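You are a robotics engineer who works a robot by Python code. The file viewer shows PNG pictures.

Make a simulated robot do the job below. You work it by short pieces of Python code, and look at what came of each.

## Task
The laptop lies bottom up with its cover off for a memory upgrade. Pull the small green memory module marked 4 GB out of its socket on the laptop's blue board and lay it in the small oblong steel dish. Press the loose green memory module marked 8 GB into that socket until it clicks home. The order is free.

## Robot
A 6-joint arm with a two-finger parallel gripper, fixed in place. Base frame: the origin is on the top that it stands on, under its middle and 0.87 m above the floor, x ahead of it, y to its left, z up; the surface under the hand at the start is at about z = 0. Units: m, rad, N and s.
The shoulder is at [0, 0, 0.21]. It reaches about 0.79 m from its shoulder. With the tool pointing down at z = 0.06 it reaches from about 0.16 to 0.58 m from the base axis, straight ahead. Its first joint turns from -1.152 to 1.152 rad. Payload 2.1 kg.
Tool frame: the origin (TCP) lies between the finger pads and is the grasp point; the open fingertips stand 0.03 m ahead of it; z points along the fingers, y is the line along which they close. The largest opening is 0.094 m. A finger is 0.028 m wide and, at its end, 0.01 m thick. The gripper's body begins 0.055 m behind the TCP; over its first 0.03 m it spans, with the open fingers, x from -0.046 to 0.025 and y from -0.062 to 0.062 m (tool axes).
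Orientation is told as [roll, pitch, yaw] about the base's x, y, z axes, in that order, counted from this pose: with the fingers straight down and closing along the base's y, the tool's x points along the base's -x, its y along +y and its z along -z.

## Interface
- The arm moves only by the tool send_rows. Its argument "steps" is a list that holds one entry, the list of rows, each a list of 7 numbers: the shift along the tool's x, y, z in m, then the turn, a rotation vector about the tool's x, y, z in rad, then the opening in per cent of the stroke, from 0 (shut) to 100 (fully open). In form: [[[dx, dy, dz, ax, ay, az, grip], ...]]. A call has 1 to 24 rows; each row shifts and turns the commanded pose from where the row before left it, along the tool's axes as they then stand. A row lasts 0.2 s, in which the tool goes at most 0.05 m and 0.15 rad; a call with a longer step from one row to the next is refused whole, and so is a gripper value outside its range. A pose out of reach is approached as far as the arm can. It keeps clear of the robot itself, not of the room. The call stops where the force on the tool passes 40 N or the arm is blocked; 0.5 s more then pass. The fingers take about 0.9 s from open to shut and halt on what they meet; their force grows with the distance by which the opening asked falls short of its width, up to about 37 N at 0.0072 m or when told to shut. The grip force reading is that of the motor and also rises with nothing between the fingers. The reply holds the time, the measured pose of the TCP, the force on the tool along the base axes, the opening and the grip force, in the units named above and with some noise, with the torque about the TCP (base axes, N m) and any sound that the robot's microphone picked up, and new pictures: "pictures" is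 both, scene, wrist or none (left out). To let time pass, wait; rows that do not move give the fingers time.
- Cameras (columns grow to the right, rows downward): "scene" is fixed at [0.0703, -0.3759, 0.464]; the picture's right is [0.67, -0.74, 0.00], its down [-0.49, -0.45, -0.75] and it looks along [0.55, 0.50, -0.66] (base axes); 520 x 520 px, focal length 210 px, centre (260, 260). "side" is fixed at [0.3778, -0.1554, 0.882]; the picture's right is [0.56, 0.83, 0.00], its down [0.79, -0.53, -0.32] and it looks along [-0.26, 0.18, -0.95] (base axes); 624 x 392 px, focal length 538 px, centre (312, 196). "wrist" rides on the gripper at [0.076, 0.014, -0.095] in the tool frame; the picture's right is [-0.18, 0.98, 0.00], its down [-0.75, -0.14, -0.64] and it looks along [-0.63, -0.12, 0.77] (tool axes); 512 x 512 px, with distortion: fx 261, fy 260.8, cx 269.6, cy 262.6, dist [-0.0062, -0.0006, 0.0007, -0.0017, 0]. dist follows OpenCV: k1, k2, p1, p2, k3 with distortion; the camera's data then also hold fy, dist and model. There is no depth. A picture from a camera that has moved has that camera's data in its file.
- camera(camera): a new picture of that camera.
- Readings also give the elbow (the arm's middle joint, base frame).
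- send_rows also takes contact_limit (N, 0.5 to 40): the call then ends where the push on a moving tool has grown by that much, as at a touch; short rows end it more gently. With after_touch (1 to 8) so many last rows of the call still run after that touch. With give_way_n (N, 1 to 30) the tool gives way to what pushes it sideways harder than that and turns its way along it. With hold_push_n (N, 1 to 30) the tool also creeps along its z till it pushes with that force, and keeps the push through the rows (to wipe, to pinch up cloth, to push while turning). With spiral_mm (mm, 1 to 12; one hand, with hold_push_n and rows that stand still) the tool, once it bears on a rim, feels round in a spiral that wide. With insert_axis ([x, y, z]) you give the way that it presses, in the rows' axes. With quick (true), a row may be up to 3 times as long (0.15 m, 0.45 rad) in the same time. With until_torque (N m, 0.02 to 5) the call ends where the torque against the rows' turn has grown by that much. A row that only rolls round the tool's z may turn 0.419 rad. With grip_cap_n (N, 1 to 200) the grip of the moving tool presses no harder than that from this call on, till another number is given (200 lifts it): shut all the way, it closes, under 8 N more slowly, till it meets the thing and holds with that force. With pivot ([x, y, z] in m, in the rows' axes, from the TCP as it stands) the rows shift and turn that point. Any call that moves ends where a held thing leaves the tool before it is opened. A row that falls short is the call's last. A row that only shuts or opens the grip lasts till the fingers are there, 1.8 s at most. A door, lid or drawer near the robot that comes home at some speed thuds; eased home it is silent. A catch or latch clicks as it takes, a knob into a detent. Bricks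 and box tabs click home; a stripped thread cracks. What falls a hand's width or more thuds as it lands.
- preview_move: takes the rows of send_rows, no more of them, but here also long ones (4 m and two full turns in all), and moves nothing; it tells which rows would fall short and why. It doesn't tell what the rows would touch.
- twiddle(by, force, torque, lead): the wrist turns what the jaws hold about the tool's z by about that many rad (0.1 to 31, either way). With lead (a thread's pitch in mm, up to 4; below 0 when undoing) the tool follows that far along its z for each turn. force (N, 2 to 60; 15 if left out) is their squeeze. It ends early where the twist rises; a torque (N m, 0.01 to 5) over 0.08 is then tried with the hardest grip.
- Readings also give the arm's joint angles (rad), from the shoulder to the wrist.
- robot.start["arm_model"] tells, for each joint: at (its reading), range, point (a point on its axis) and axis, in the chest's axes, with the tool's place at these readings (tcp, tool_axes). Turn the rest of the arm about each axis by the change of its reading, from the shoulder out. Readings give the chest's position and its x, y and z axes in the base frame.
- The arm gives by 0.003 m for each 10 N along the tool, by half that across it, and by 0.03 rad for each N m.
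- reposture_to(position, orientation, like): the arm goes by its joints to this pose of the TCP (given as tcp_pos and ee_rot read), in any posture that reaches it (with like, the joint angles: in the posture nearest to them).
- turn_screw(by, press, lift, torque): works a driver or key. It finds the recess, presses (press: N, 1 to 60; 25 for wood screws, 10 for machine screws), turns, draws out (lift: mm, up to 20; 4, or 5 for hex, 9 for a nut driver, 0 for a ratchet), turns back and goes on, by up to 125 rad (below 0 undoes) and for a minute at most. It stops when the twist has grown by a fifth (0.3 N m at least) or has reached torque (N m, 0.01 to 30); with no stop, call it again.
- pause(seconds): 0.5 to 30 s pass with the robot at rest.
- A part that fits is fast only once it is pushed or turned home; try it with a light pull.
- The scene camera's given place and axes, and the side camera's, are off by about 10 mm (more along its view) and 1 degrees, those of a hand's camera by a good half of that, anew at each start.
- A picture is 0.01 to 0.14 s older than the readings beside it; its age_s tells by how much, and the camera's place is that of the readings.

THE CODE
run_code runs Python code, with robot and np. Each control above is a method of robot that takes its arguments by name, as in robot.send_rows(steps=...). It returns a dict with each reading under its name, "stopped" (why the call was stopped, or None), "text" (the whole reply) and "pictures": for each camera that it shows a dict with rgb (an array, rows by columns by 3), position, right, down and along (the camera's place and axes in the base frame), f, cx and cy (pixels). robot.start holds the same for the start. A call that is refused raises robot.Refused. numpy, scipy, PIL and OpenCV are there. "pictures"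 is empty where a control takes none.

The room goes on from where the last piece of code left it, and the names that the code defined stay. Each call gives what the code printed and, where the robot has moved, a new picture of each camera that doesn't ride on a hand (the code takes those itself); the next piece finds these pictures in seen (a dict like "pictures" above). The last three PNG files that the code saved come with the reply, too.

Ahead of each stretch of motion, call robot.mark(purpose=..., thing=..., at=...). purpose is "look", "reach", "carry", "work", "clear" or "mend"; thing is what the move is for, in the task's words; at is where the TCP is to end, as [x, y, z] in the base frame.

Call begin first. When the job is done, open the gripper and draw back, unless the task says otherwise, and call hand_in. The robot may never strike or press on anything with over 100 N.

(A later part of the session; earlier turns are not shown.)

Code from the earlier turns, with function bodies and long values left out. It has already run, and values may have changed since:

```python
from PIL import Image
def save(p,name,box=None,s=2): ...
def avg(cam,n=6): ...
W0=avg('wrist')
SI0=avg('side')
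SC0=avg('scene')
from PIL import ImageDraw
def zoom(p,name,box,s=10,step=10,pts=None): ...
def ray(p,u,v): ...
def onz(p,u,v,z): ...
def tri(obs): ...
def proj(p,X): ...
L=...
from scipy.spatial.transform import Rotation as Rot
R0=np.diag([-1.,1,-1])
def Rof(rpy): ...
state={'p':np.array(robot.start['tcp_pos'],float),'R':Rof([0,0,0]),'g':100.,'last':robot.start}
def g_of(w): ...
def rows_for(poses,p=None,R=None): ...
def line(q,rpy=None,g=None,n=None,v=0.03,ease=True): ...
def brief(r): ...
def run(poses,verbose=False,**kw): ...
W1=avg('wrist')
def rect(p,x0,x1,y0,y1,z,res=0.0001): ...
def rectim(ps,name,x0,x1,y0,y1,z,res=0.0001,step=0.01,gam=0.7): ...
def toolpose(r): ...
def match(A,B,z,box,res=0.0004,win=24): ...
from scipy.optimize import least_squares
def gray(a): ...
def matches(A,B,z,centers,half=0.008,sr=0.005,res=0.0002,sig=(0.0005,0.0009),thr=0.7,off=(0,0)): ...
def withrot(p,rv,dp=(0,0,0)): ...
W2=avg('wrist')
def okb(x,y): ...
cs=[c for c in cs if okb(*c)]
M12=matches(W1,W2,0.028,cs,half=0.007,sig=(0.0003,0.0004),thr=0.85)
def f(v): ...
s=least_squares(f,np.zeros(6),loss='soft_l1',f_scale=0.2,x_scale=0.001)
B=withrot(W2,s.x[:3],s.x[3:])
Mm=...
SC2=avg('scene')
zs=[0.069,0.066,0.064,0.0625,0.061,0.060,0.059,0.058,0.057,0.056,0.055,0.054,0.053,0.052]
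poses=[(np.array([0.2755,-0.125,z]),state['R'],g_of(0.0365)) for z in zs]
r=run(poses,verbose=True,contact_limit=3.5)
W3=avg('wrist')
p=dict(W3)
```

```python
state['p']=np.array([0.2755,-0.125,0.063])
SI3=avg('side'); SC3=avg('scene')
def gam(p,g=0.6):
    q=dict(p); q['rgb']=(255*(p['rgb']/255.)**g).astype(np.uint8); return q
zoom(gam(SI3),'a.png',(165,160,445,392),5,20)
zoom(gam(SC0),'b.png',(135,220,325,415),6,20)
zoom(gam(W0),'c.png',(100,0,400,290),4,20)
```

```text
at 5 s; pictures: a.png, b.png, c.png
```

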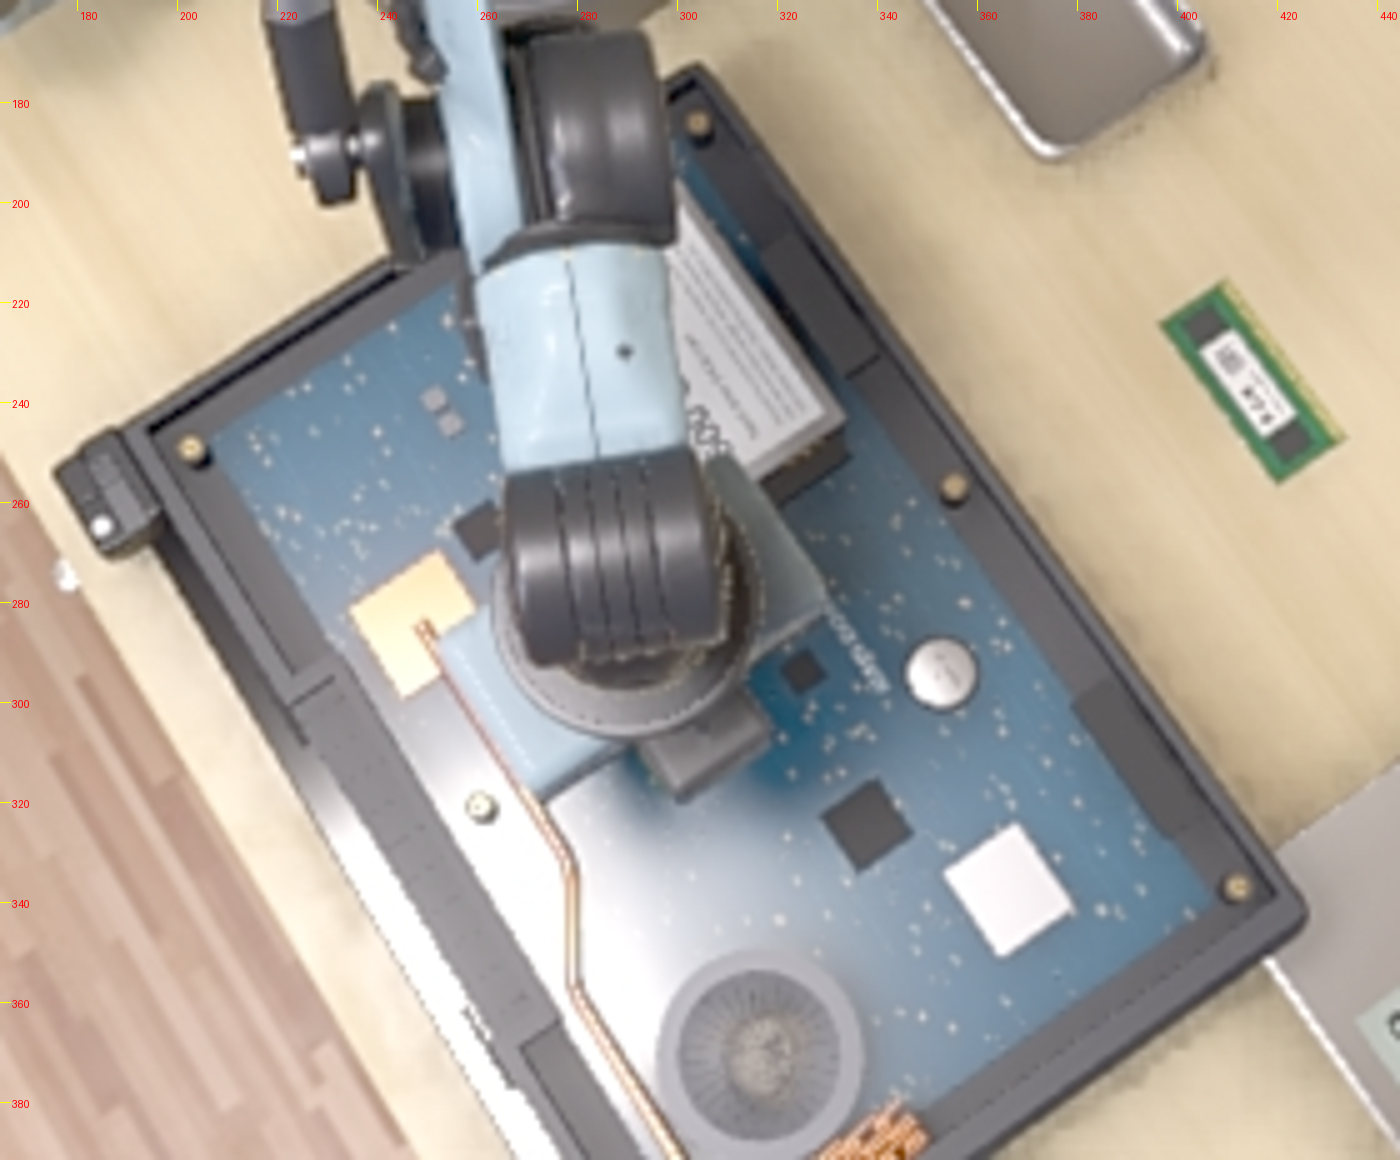

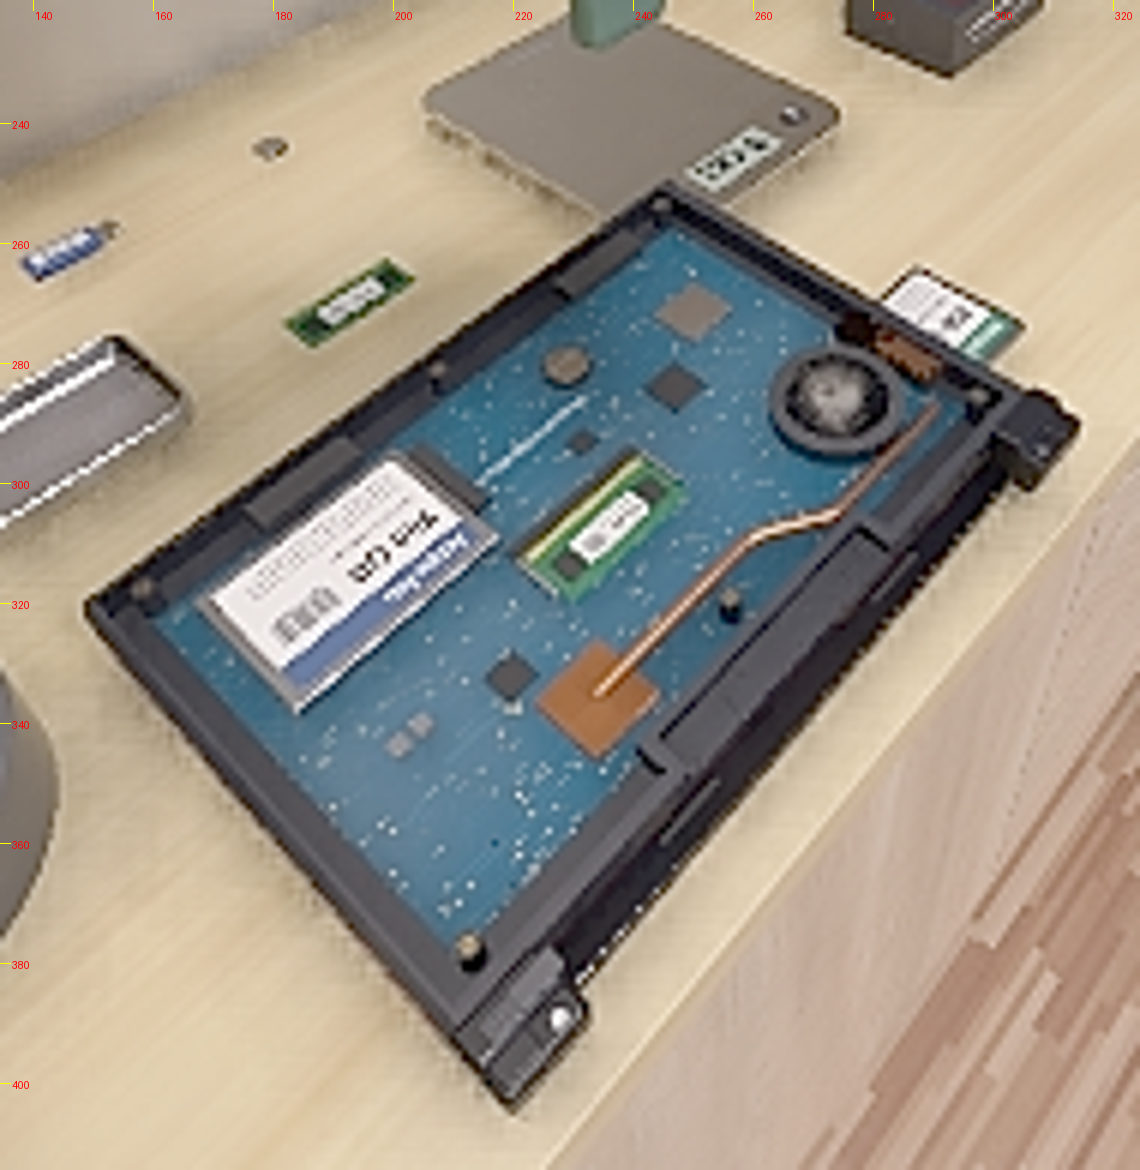

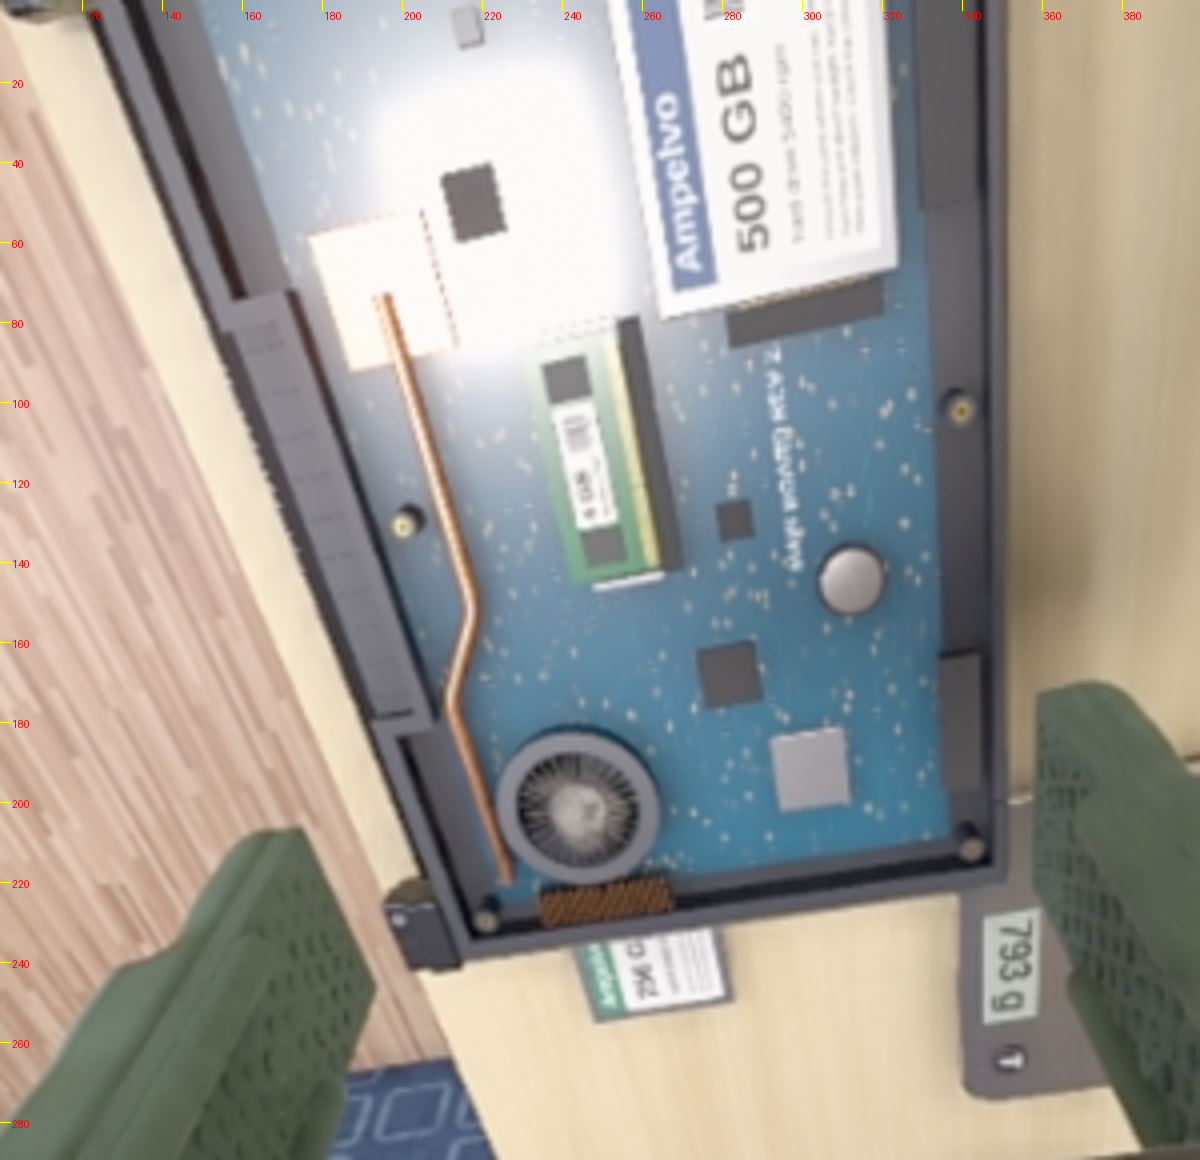

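```python
obs={
'P1':dict(si=(202.2,249.3),sc=(212.6,377.2)),
'P2':dict(si=(304.2,183.8),sc=(158.2,317.5)),
'P3':dict(si=(355.3,256.8),sc=(207.4,281.2),w0=(339.8,101.9),w1=(441.4,171.7),w2=(490.7,181.2)),
'P4':dict(si=(412.2,336.7),sc=(244.8,253.6),w0=(342.6,211.4)),
'P5':dict(si=(260.7,320.8),sc=(256.1,319.0),w0=(200.2,130.6),w2=(162,231)),
'P6':dict(sc=(297.7,285.5),w0=(221,229.5)),
'cs':dict(w0=(283.3,129.5),si=(325,293.7),sc=(231.4,293.2),w1=(329,207.3)),
'cm':dict(w0=(281.9,168.3),si=(337.9,324.5),sc=(247,283.8),w1=(320.7,259.7)),
'cl':dict(w0=(302,191.8),si=(366.3,337.6),sc=(249.8,271.4)),
'cn':dict(w0=(217.9,50),sc=(219.5,332.2),w1=(217,78.3),w2=(195.5,56.5)),
'cc':dict(w0=(312.4,144.7),si=(352.8,294.1),sc=(228.7,280.3)),
'hp':dict(w0=(195.2,73),si=(248.7,284),sc=(233.7,335)),
'Tcoin':dict(si=(503.3,212),sc=(179.6,244.2)),
'Tusb':dict(si=(455.7,151.3),sc=(145,261.6)),
'T1':dict(w0=(413.5,83.3),si=(404.2,229.8),sc=(189.8,274)),
'T2':dict(w0=(424.5,81.3),si=(411,225.2),sc=(187,271.3)),
'T3':dict(w0=(420.3,111.6),si=(424,242.2),sc=(196.2,265.6)),
'T4':dict(w0=(409.6,113.5),si=(417.2,246.8),sc=(198.8,267.8)),
}
for i,((a,b,c),d,e) in enumerate(zip(L,[(252.3,167.3),(271.3,164.2),(279.9,209.4),(262.5,212.2)],[(244.6,175.2),(269.4,171.2),(280.2,226.9),(258.3,230.2)])): obs['L%d'%i]=dict(w0=a,si=b,sc=c,w1=d,w2=e)
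names=list(obs); cams0=dict(si=SI0,sc=SC0,w0=W0,w1=W1,w2=W2)
X0=np.array([tri([(cams0[k],*v) for k,v in obs[n].items()])[0] for n in names])
def unpack(v):
    c=v[:36].reshape(6,6); cams={}
    for i,k in enumerate(cams0):
        e=c[i]+(c[5] if k[0]=='w' else 0)
        cams[k]=withrot(cams0[k],e[:3],e[3:])
    return c,cams,v[36:39],v[39:].reshape(-1,3)
def f(v):
    c,cams,pl,X=unpack(v); res=[]
    for n,x in zip(names,X):
        for k,uv in obs[n].items(): res+=list((proj(cams[k],x)[0]-uv)/0.35)
        if n[0]=='P': res.append((x[2]-pl[0]-pl[1]*(x[0]-.275)-pl[2]*(x[1]+.125))/0.0003)
        if n[0]=='T': res.append((x[2]-{'Tcoin':0.002,'Tusb':0.008}.get(n,0.003))/0.0015)
    sg=np.array([[.012]*3+[.008]*3]*2+[[.002]*3+[.001]*3]*3+[[.008]*3+[.005]*3])
    res+=list((c/sg).ravel())
    # finger tips
    for k,tcp,wd,pts in (('w1',np.array([0.266,-0.124,0.115]),0.0849,[(183.5,205,-1,-1),(201,245,1,-1),(349.7,173.5,-1,1),(349.5,223,1,1)]),):
        for u,vv,sx,sy in pts: res+=list((proj(cams[k],tcp+[sx*0.0135,sy*wd/2,-0.03])[0]-(u,vv))/2.0)
    return np.array(res)
s=least_squares(f,np.r_[np.zeros(36),0.04,0,0,X0.ravel()],x_scale=0.001,loss='soft_l1',f_scale=1.5)
c,camsB,pl,X=unpack(s.x); print(c); print('plane',pl,np.sqrt(np.diag(np.linalg.inv(s.jac.T@s.jac)))[36:39],np.std(s.fun))
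for n,x in zip(names,X): print(n,x)
cW=c[5].copy()
```

```text
[[-0.0108 -0.0133  0.0079  0.0018 -0.0024 -0.0015]
 [ 0.0075  0.0043 -0.0251  0.0102 -0.0031 -0.0001]
 [-0.0003  0.0002 -0.0002 -0.0001 -0.0003 -0.    ]
 [ 0.0001  0.0001  0.0002 -0.0003  0.0007 -0.0005]
 [ 0.0003 -0.0004  0.0001  0.0007 -0.0005  0.0006]
 [ 0.0027  0.0005  0.0007  0.0105 -0.0019  0.0005]]
plane [0.0384 0.0252 0.0355] [0.0014 0.008  0.0061] 0.45057101944548766
P1 [ 0.1339 -0.2082  0.0318]
P2 [ 0.1333 -0.0124  0.0388]
P3 [ 0.28   -0.012   0.0425]
P4 [ 0.4275 -0.0108  0.0463]
P5 [ 0.2807 -0.189   0.0362]
P6 [ 0.429  -0.2067  0.0393]
cs [ 0.3007 -0.083   0.0284]
cm [ 0.3507 -0.0926  0.03  ]
cl [ 0.3906 -0.0678  0.0328]
cn [ 0.2068 -0.143   0.024 ]
cc [ 0.3253 -0.0473  0.0337]
hp [ 0.2219 -0.1748  0.0287]
Tcoin [0.3503 0.2479 0.0017]
Tusb [0.2194 0.2463 0.0072]
T1 [0.283  0.0895 0.0028]
T2 [0.2832 0.1029 0.0038]
T3 [0.3182 0.1039 0.0032]
T4 [0.3181 0.09   0.0027]
L0 [ 0.2588 -0.1337  0.0311]
L1 [ 0.2587 -0.1205  0.0323]
L2 [ 0.2932 -0.1203  0.0327]
L3 [ 0.2937 -0.1339  0.0315]
at 5 s; pictures: none, as the robot has not moved
```

```python
def cal(W): 
    q=withrot(W,cW[:3],cW[3:]); return q
RL=Rot.from_euler('xyz',[0.0355,-0.025,0.003]).as_matrix(); OL=np.array([0.276,-0.125,0.0315])
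def inframe(p,Rf,Of):
    q=dict(p)
    for k in('right','down','along'): q[k]=Rf.T@p[k]
    q['position']=Rf.T@(p['position']-Of); return q
V3=inframe(cal(W3),RL,OL); V2=inframe(cal(W2),RL,OL); V1=inframe(cal(W1),RL,OL)
print(V3['position'],V2['position'])
rectim([V2,V3],'a.png',-0.045,0.045,-0.024,0.03,0,res=0.00008)
import matplotlib; matplotlib.use('Agg'); import matplotlib.pyplot as plt
fig,ax=plt.subplots(5,2,figsize=(16,12))
for i,(n,y0,y1) in enumerate([('free',-0.0135,-0.0105),('chips',-0.005,0.002),('pcb',0.006,0.009),('gold',0.0115,0.0135),('bar',0.017,0.020)]):
    for j,(x0,x1) in enumerate([(-0.041,-0.014),(0.014,0.041)]):
        a=rect(V2,x0,x1,y0,y1,0,0.00005).astype(float).mean(1); xs=np.arange(x0,x1,0.00005)*1000
        for c_,col in enumerate('rgb'): ax[i,j].plot(xs,a[:,c_],col)
        ax[i,j].set_title(n); ax[i,j].set_xticks(np.arange(round(x0*1000),x1*1000,1)); ax[i,j].grid(); ax[i,j].tick_params(labelsize=7)
plt.tight_layout(); plt.savefig('b.png',dpi=95)
```

```text
[-0.0651  0.0178  0.1293] [-0.0644  0.0188  0.1359]
Traceback (most recent call last):
  File "code16", line 12, in <module>
    import matplotlib; matplotlib.use('Agg'); import matplotlib.pyplot as plt
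    ^^^^^^^^^^^^^^^^^
ModuleNotFoundError: No module named 'matplotlib'
at 5 s; pictures: a.png
```

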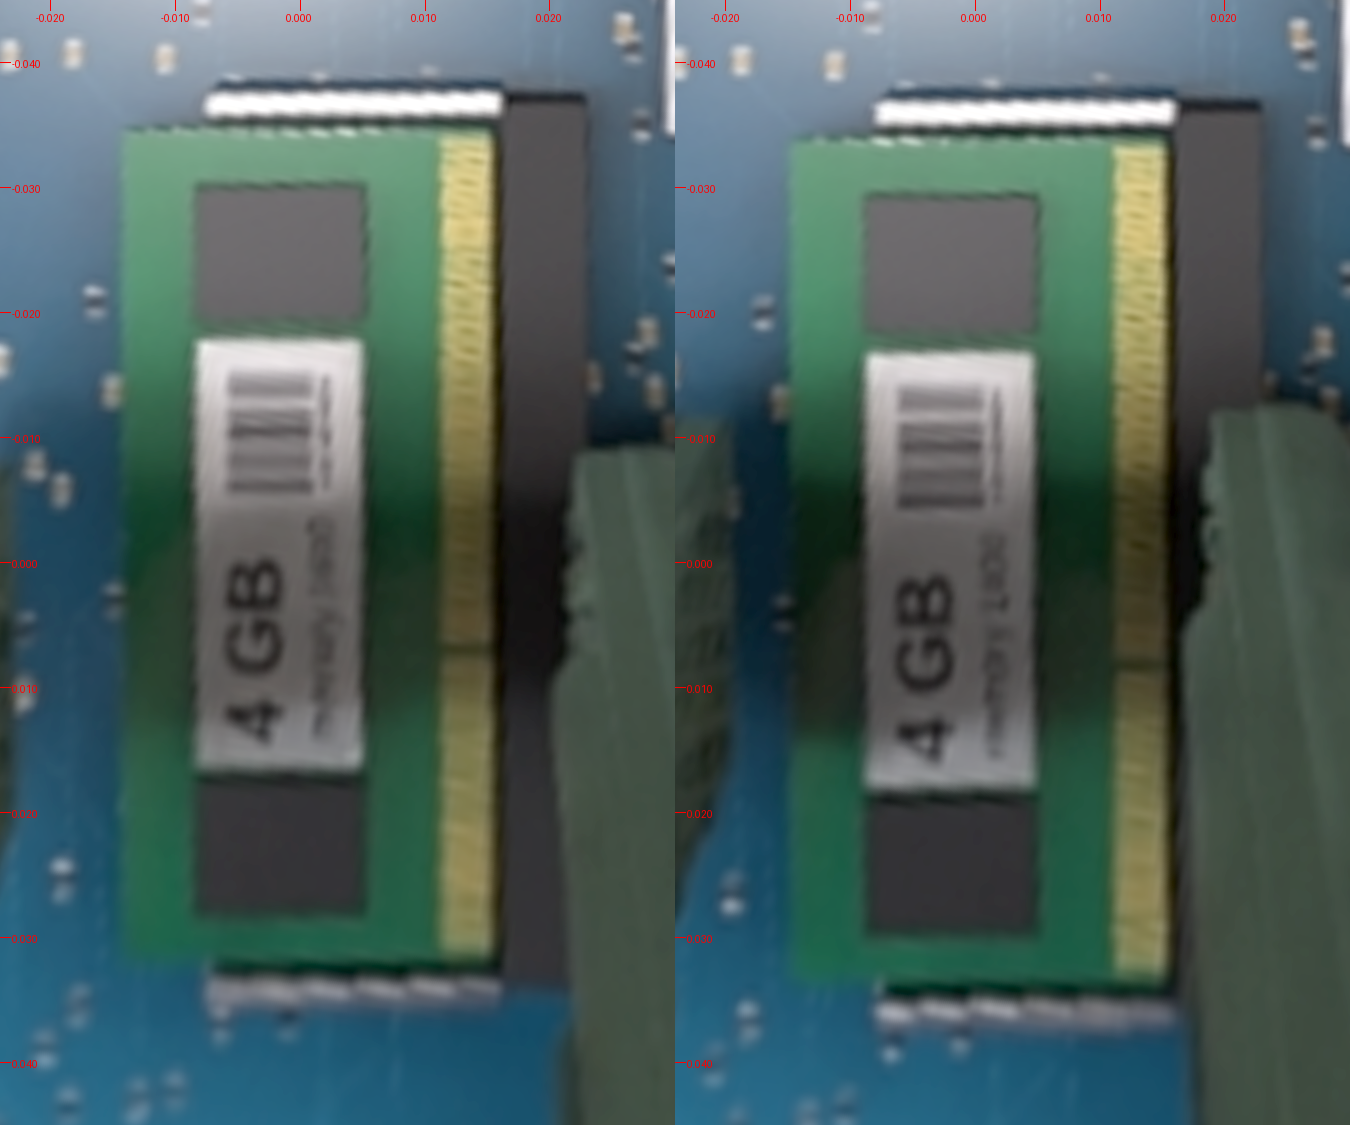

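```python
def profs(V,name,rows,spans):
    Wd,H=800,220; im=Image.new('RGB',(Wd*len(spans),H*len(rows)),'white'); d=ImageDraw.Draw(im)
    for i,(n,y0,y1) in enumerate(rows):
        for j,(x0,x1) in enumerate(spans):
            a=rect(V,x0,x1,y0,y1,0,0.00005).astype(float).mean(1); xs=np.arange(x0,x1,0.00005)
            X=j*Wd+(xs-x0)/(x1-x0)*(Wd-20)
            for t in range(round(x0*1000),round(x1*1000)+1):
                xx=j*Wd+(t/1000-x0)/(x1-x0)*(Wd-20); d.line([xx,i*H,xx,i*H+H-15],fill=(210,210,210)); d.text((xx-8,i*H+H-14),str(t),fill='black')
            for c_,col in enumerate(['red','green','blue']): d.line(list(zip(X,i*H+H-15-a[:,c_]/a.max()*(H-25))),fill=col)
            d.text((j*Wd+5,i*H+2),n,fill='black')
    im.save(name)
profs(V2,'b.png',[('free',-0.0135,-0.0105),('chips',-0.005,0.002),('pcb',0.006,0.009),('gold',0.012,0.0145),('bar',0.017,0.020)],[(-0.041,-0.014),(0.014,0.041)])
```

```text
at 5 s; pictures: b.png
```

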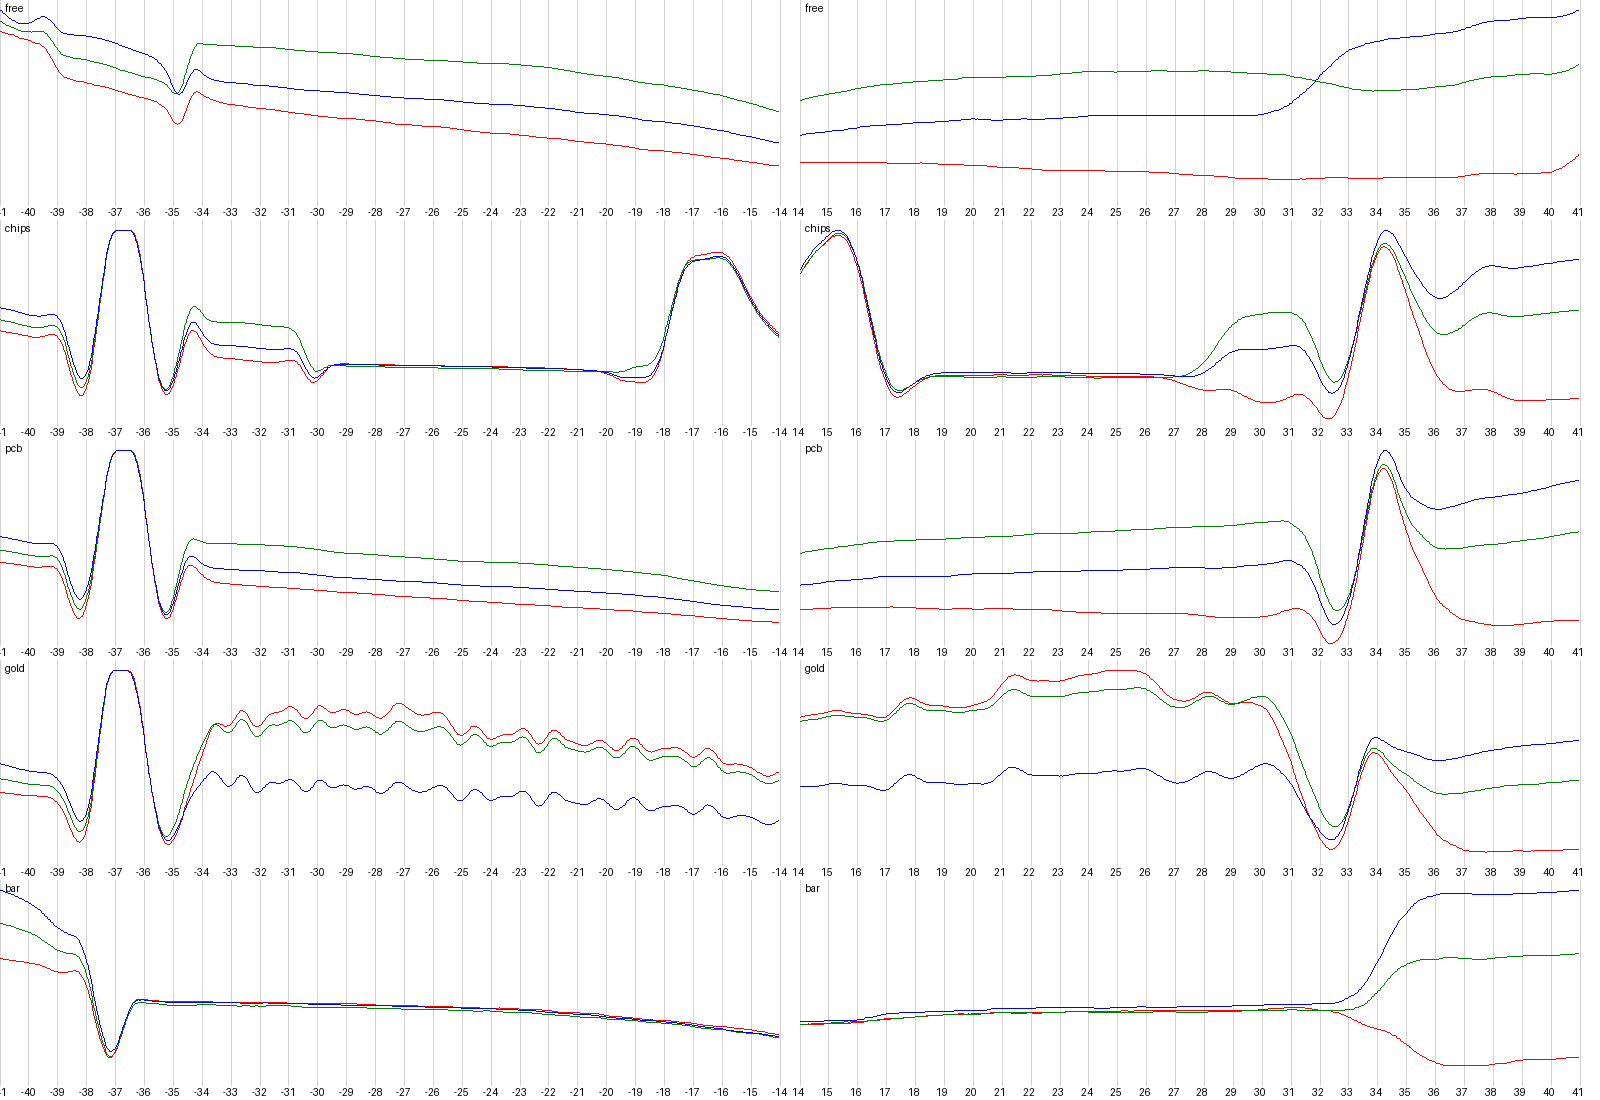

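```python
Rz=lambda a: Rot.from_euler('z',a).as_matrix()
def rpy_of(R): return Rot.from_matrix(R@R0.T).as_euler('xyz')
RT=RL@Rz(-np.pi/2)@R0
def tcpL(x,y,h): return OL+RL@np.array([x,y,h+0.03])
def trap(n,k=2):
    v=np.array([min(1,(i+1)/(k+1),(n-i)/(k+1)) for i in range(n)]); return np.cumsum(v)/v.sum()
q=tcpL(0,-0.023,0.010); p0=state['p'].copy(); Ra=state['R']; rv=Rot.from_matrix(Ra.T@RT).as_rotvec()
poses=[(p0+[0,0,0.006],Ra,state['g'])]
p1=p0+[0,0,0.011]
for e in trap(13):
    poses.append((p1+(q-p1)*e+np.array([0,0,0.010*np.sin(np.pi*e)**0.6 if e<0.9999 else 0]),Ra@Rot.from_rotvec(rv*e).as_matrix(),state['g']+(g_of(0.077)-state['g'])*e))
print(np.abs(np.array(rows_for(poses)))[:,:6].max(0))
print(robot.preview_move(steps=[rows_for(poses)])['text'])
robot.mark(purpose='mend',thing='memory module marked 4 GB',at=[float(v) for v in q])
r=run(poses,verbose=True)
W4=avg('wrist'); W4['r']=r; W4['cmd']=(state['p'].copy(),state['R'].copy())
print(q,rpy_of(RT))
save(W4,'w.png'); zoom(gam(W4),'a.png',(160,100,380,270),6)
```

```text
[0.0022 0.0022 0.0073 0.0043 0.0008 0.1425]
every row is in reach
t: 8.1
tcp_pos: [0.2745, -0.1496, 0.0685]
ee_rot: [0.026, 0.036, -1.572]
force: [0.0, -0.8, -0.8]
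wrist_torque: [0.04, -0.04, -0.03]
grip_width: 0.0776
grasp_force: 0.2
joint angles: [0.525, 0.197, 0.0, 2.431, 0.042, 1.567, 1.047]
elbow: [0.0441, -0.0228, 0.4566]
joints allow a turn about the tool's z of: [1.92, -4.014]
chest position: [-0.0003, 0.0012, 0.2105]
chest axes: [[1.0, 0.0, 0.0], [0.0, 1.0, 0.0], [0.0, 0.0, 1.0]]
[ 0.2751 -0.1494  0.0706] [ 0.025   0.0355 -1.5669]
at 8 s; pictures: scene, side, w.png, a.png
```

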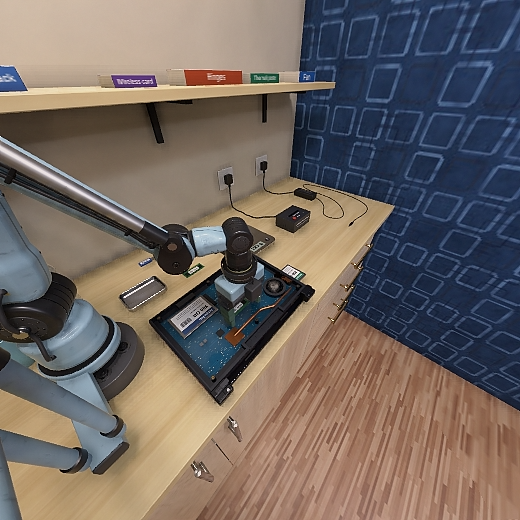

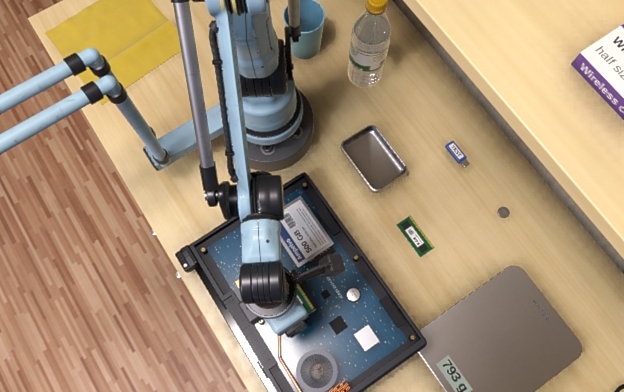

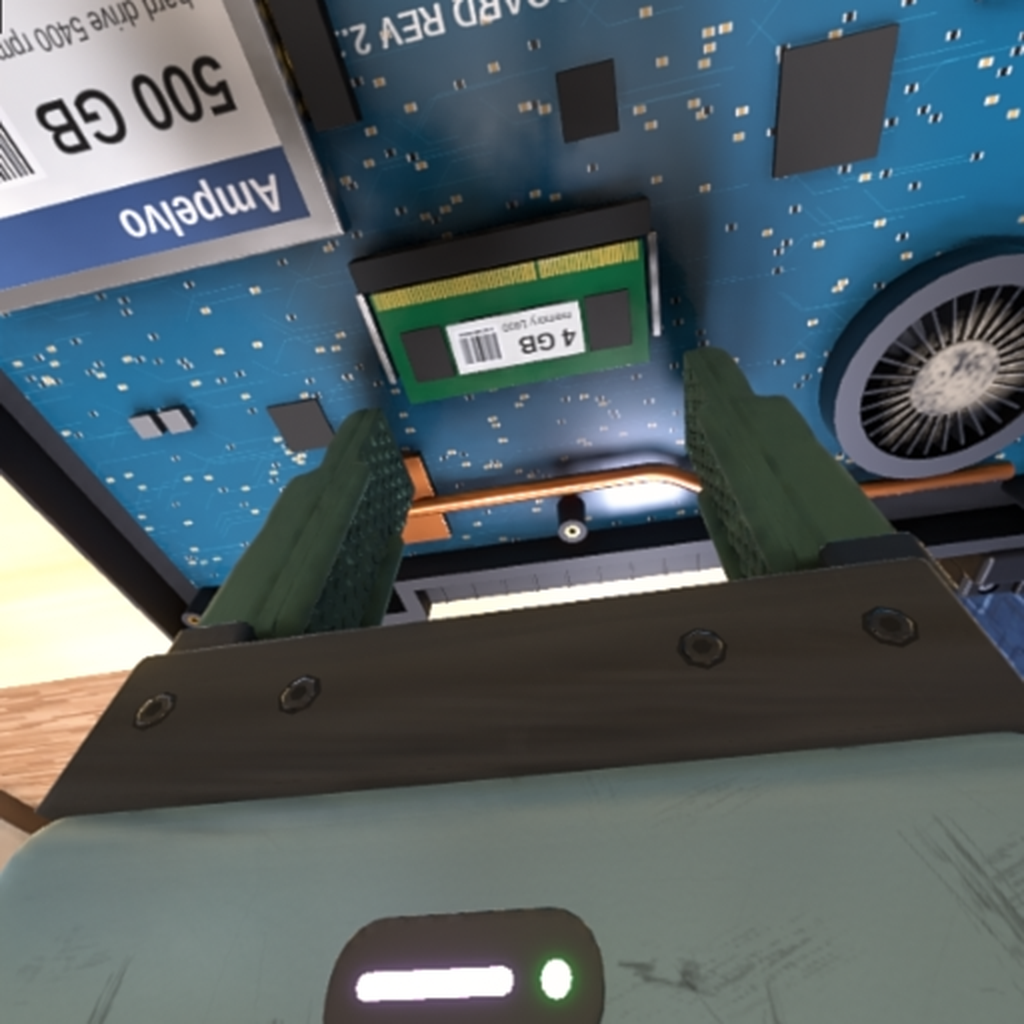

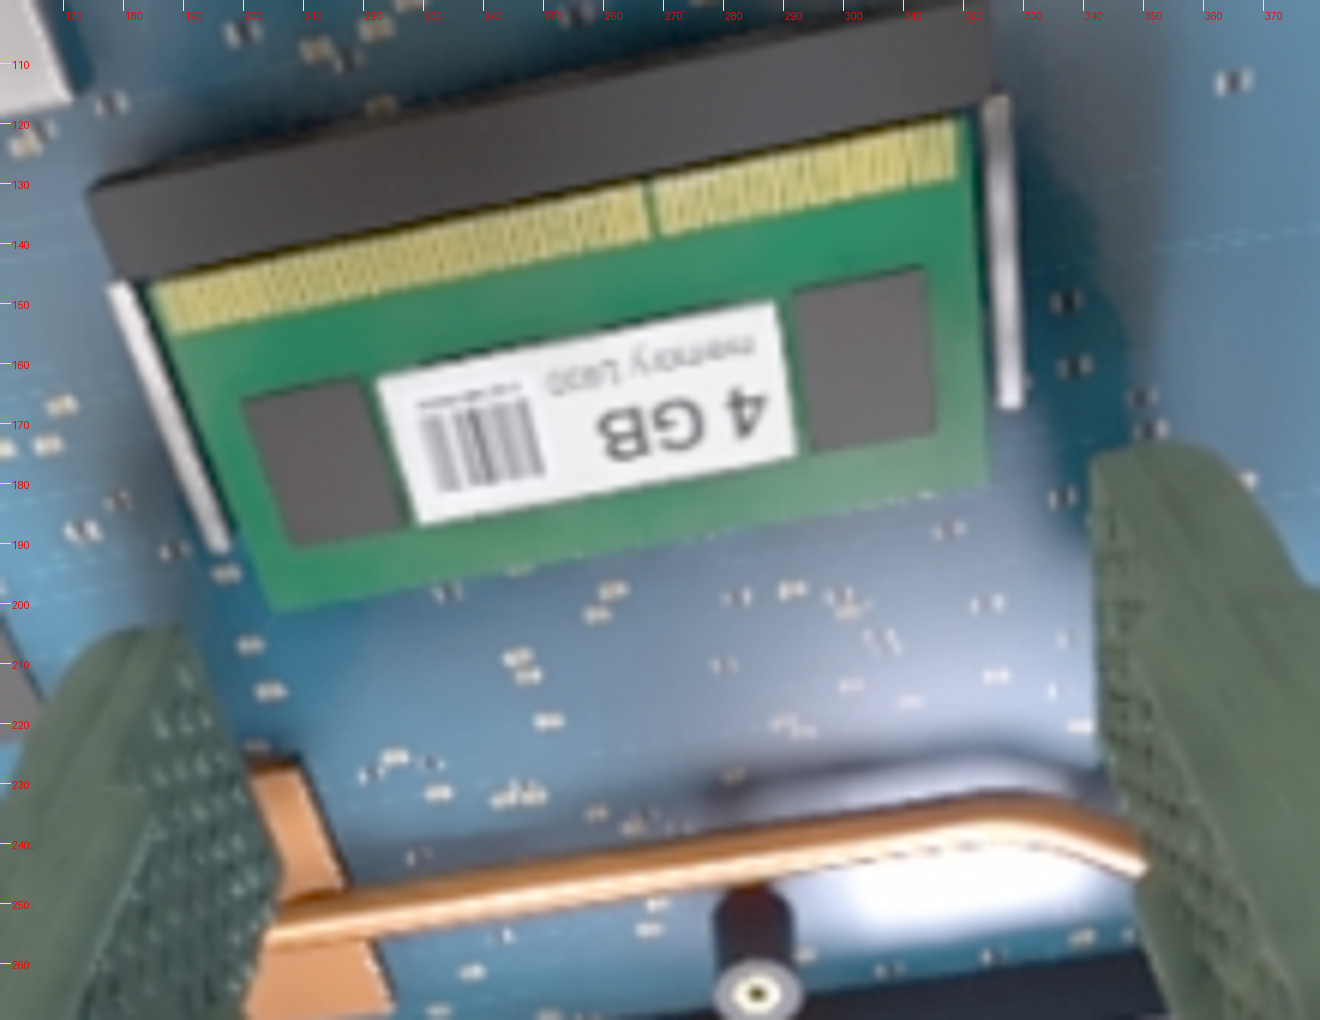

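```python
W0['cmd']=(np.array([0.28,-0.0986,0.3095]),Rof([0,0,0])); W1['cmd']=(np.array([0.266,-0.124,0.115]),Rof([0,0,0])); W2['cmd']=(np.array([0.276,-0.125,0.072]),Rof([0,0,0])); W3['cmd']=(np.array([0.2755,-0.125,0.0635]),Rof([0,0,0]))
Ws=[W0,W1,W2,W3,W4]
Cs=[];Ps=[]
for W in Ws:
    p,R=toolpose(W['r']); C=R.T@np.stack([W['right'],W['down'],W['along']],1); Cs.append(C); Ps.append(R.T@(W['position']-p))
print(np.array(Ps))
Cn=Rot.from_matrix(Cs).mean().as_matrix(); Pn=np.array([0.076,0.014,-0.095])
def mkcam(W,p,R,he):
    q=dict(W); C=R@Rot.from_rotvec(he[:3]).as_matrix()@Cn
    q['right'],q['down'],q['along']=C.T; q['position']=p+R@(Pn+he[3:]); return q
he=np.array([0,0,0,-0.0085,-0.0005,0])
def base_pose(W): return (W['cmd'][0]+np.array(W['r']['tcp_pos']))/2, Rof(W['r']['ee_rot'])
Vs=[inframe(mkcam(W,*base_pose(W),he),RL,OL) for W in Ws]
rectim([Vs[3],Vs[4]],'a.png',-0.055,0.055,-0.04,0.03,0,res=0.0001)
def okL(x,y):
    if abs(x)<0.046 and -0.024<y<0.032: return False
    if x<-0.01 and y>0.022: return False
    if -0.08<x<-0.028 and -0.075<y<-0.025: return False
    if -0.062<y<-0.04 and x>-0.06: return False
    if -0.09<x<-0.05 and -0.035<y<0: return False
    if 0.01<x<0.04 and 0.028<y<0.056: return False
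    if 0.055<x<0.095 and 0.012<y<0.053: return False
    if 0.03<x<0.07 and y>0.058: return False
    if x>0.075 and y<0.01: return False
    if y<-0.05 or y>0.09: return False
    return True
csL=[(x,y) for x in np.arange(-0.12,0.11,0.009) for y in np.arange(-0.06,0.09,0.009) if okL(x,y)]
MM={}
for i,j,sg in [(0,1,(0.0004,0.0008)),(1,2,(0.0003,0.0004)),(1,3,(0.0003,0.0004)),(2,3,(0.0003,0.0003)),(1,4,(0.0003,0.0004)),(2,4,(0.0004,0.0004)),(3,4,(0.0004,0.0004)),(0,4,(0.0004,0.0009))]:
    MM[i,j]=matches(Vs[i],Vs[j],-0.005,csL,half=0.006,sr=0.004,sig=sg,thr=0.8); print(i,j,len(MM[i,j]))
```

```text
[[ 0.0774  0.0156 -0.0932]
 [ 0.0784  0.0155 -0.0955]
 [ 0.0777  0.0139 -0.0938]
 [ 0.0783  0.015  -0.0964]
 [ 0.0773  0.0138 -0.0961]]
0 1 34
1 2 20
1 3 19
2 3 37
1 4 19
2 4 9
3 4 9
0 4 15
at 8 s; pictures: a.png
```

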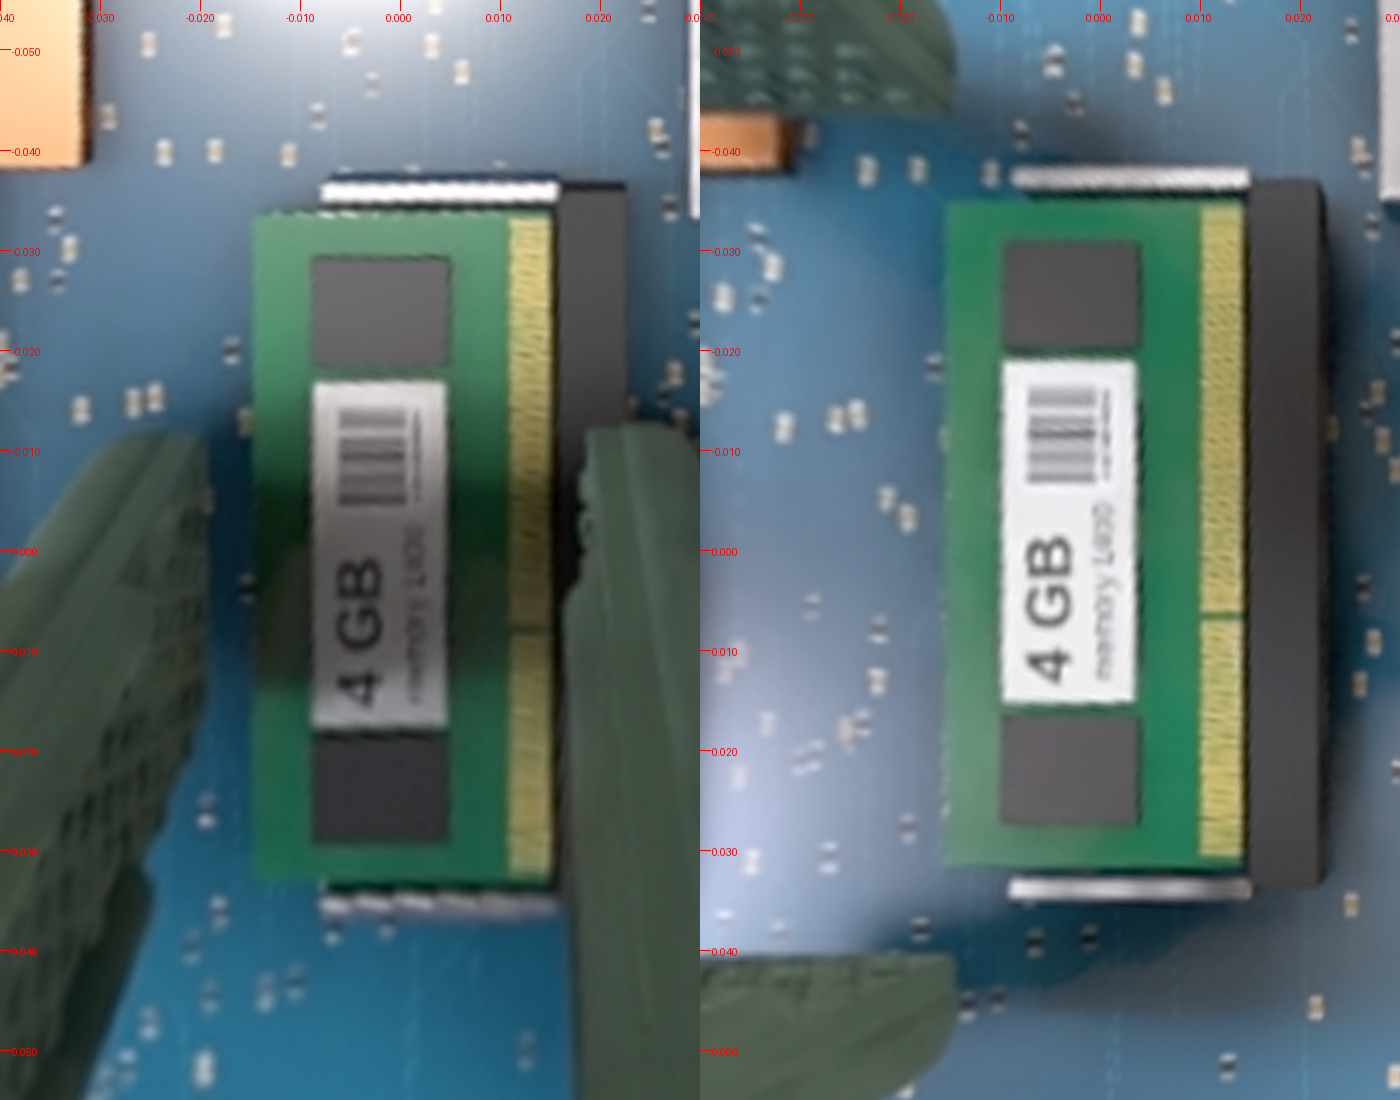

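```python
def pxL(V,x,y): return proj(V,[x,y,0])[0]
V2o=V2
pts={
 'c1':{1:(237.5,143.3),2:(225,144.5),3:pxL(Vs[3],-.0337,-.0147),4:pxL(Vs[4],-.0350,-.0154)},
 'c2':{1:(283,134.7),2:(284.2,133),3:pxL(Vs[3],-.0338,.0152),4:pxL(Vs[4],-.0350,.0144)},
 'c3':{1:(296.5,225.7),2:(300.3,245.3),3:pxL(Vs[3],.0333,.0154),4:pxL(Vs[4],.0315,.0144)},
 'c4':{1:(259.3,230.6),2:(254.3,251.5),3:pxL(Vs[3],.0333,-.0147),4:pxL(Vs[4],.0317,-.0156)},
 'l1':{2:(244.6,175.2),3:pxL(Vs[3],-.0168,-.0088),4:pxL(Vs[4],-.0190,-.0098)},
 'l2':{2:(269.4,171.2),3:pxL(Vs[3],-.0169,.0046),4:pxL(Vs[4],-.0190,.0036)},
 'l3':{2:(280.2,226.9),3:pxL(Vs[3],.0177,.0047),4:pxL(Vs[4],.0153,.0036)},
 'l4':{2:(258.3,230.2),3:pxL(Vs[3],.0177,-.0089),4:pxL(Vs[4],.0153,-.0099)},
 'k1':{3:pxL(Vs[3],-.0359,-.0079),4:pxL(Vs[4],-.0373,-.0089)},
 'k2':{3:pxL(Vs[3],.0356,-.0079),4:pxL(Vs[4],.0338,-.0091)},
 'b1':{3:pxL(Vs[3],-.0358,.0227),4:pxL(Vs[4],-.0371,.0218)},
}
fing=[((183.5,205),0.0849,1,-1),((201,245),0.0849,-1,-1),((349.7,173.5),0.0849,1,1),((349.5,223),0.0849,-1,1),((223,197),0.0404,1,-1),((237,238),0.0404,-1,-1),((304,182),0.0404,1,1),((189.7,203.3),0.0776,1,-1),((206.3,244),0.0776,-1,-1),((341.5,175),0.0776,1,1),((342.7,224.5),0.0776,-1,1)]
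BP=[base_pose(W) for W in Ws]
def unp(v):
    he=v[:6]; d=v[6:36].reshape(5,6); pl=v[36:39]
    poses=[(BP[i][0]+d[i,3:],Rot.from_rotvec(d[i,:3]).as_matrix()@BP[i][1]) for i in range(5)]
    return he,d,pl,poses,[mkcam(Ws[i],*poses[i],he) for i in range(5)],v[39:41],v[41:].reshape(-1,3)
def onpl(c,uv,pl):
    o,dd=ray(c,*uv); n=np.array([-pl[1],-pl[2],1]); return o+dd*((np.array([.276,-.125,pl[0]])-o)@n)/(dd@n)
def f(v):
    he,d,pl,poses,cams,fg,X=unp(v); res=[]
    for (i,j),m in MM.items():
        P=np.array([onpl(cams[j],b,pl) for a,b,_,_ in m]); res+=list(((proj(cams[i],P)-np.array([a for a,_,_,_ in m]))/0.25).ravel())
    for (n,o),x in zip(pts.items(),X):
        for i,uv in o.items(): res+=list((proj(cams[i],x)[0]-uv)/0.35)
    ct=mkcam(W0,np.zeros(3),np.eye(3),he)
    for uv,wd,sx,sy in fing: res+=list((proj(ct,[sx*fg[0],sy*(wd/2+fg[1]),0.03])[0]-uv)/1.0)
    res+=list((d/np.array([.0012]*3+[.0007]*3)).ravel())+list(he/np.array([.01]*3+[.006]*3))
    res+=[(pl[1]-.025)/.008,(pl[2]-.0355)/.006]
    return np.array(res)
cams=[mkcam(Ws[i],*BP[i],he) for i in range(5)]
X0=np.array([tri([(cams[i],*uv) for i,uv in o.items()])[0] for o in pts.values()])
s=least_squares(f,np.r_[he,np.zeros(30),0.0265,.025,.0355,.0135,0.0005,X0.ravel()],x_scale=0.001,loss='soft_l1',f_scale=1.0,max_nfev=40)
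he,d,pl,poses,cams,fg,X=unp(s.x); sd=np.sqrt(np.diag(np.linalg.inv(s.jac.T@s.jac)))
print('he',he,sd[:6]);print(d);print('pl',pl,sd[36:39],'fg',fg,np.median(abs(s.fun)))
for n,x in zip(pts,X): print(n,x,'tool',poses[4][1].T@(x-poses[4][0]),'h',round(x[2]-pl[0]-pl[1]*(x[0]-.276)-pl[2]*(x[1]+.125),4))
print('tip at contact',poses[3][0])
for k,cs_ in (('si',[(341,146),(373,123),(408,168),(375,193)]),('sc',[(130,311),(118.5,297),(155,275),(168,288)])):
    for z in (0.01,0.02): print(k,z,[onz(camsB[k],*a,z)[:2] for a in cs_])
rectim([camsB['si'],camsB['sc']],'a.png',0.08,0.21,0.07,0.18,0.016,res=0.00015)
```

```text
he [-0.001  -0.0018  0.0025 -0.0065 -0.0001 -0.0009] [0.0017 0.0016 0.0052 0.0007 0.0005 0.0011]
[[ 0.0003 -0.0004 -0.0006  0.0001  0.0002 -0.0001]
 [ 0.0002  0.     -0.0002 -0.001   0.0007 -0.    ]
 [ 0.0002  0.0001  0.0003  0.0005 -0.0005 -0.0002]
 [-0.0004  0.0001  0.0003 -0.0001 -0.      0.    ]
 [ 0.      0.0002  0.0002  0.0002 -0.0002  0.0003]]
pl [0.0256 0.0337 0.0327] [0.0012 0.0025 0.0024] fg [0.0138 0.001 ] 0.3017416782815303
c1 [ 0.2409 -0.1397  0.0293] tool [ 0.0086 -0.0351  0.04  ] h 0.0054
c2 [ 0.2409 -0.1095  0.0303] tool [ 0.0388 -0.0352  0.0401] h 0.0054
c3 [ 0.3083 -0.1093  0.0328] tool [0.0391 0.0323 0.0393] h 0.0056
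c4 [ 0.3086 -0.1398  0.0314] tool [0.0086 0.0326 0.0397] h 0.0051
l1 [ 0.2574 -0.1335  0.0313] tool [ 0.0148 -0.0185  0.0386] h 0.0066
l2 [ 0.2574 -0.1201  0.0318] tool [ 0.0283 -0.0185  0.0386] h 0.0067
l3 [ 0.2919 -0.12    0.033 ] tool [0.0285 0.0159 0.0383] h 0.0067
l4 [ 0.2919 -0.1335  0.0325] tool [0.0149 0.016  0.0383] h 0.0067
k1 [ 0.2387 -0.1329  0.0298] tool [ 0.0153 -0.0373  0.0397] h 0.0057
k2 [ 0.3105 -0.1328  0.0324] tool [0.0156 0.0346 0.039 ] h 0.0059
b1 [ 0.2388 -0.1019  0.0307] tool [ 0.0463 -0.0373  0.0399] h 0.0056
tip at contact [ 0.2755 -0.1249  0.0632]
si 0.01 [array([0.1018, 0.0844]), array([0.0967, 0.1564]), array([0.1992, 0.1575]), array([0.2047, 0.0839])]
si 0.02 [array([0.105 , 0.0816]), array([0.0999, 0.1528]), array([0.2012, 0.1539]), array([0.2067, 0.0811])]
sc 0.01 [array([0.0997, 0.0858]), array([0.0996, 0.1559]), array([0.2082, 0.1586]), array([0.2058, 0.0813])]
sc 0.02 [array([0.0992, 0.0756]), array([0.0992, 0.1441]), array([0.2053, 0.1467]), array([0.203 , 0.0712])]
at 8 s; pictures: a.png
```

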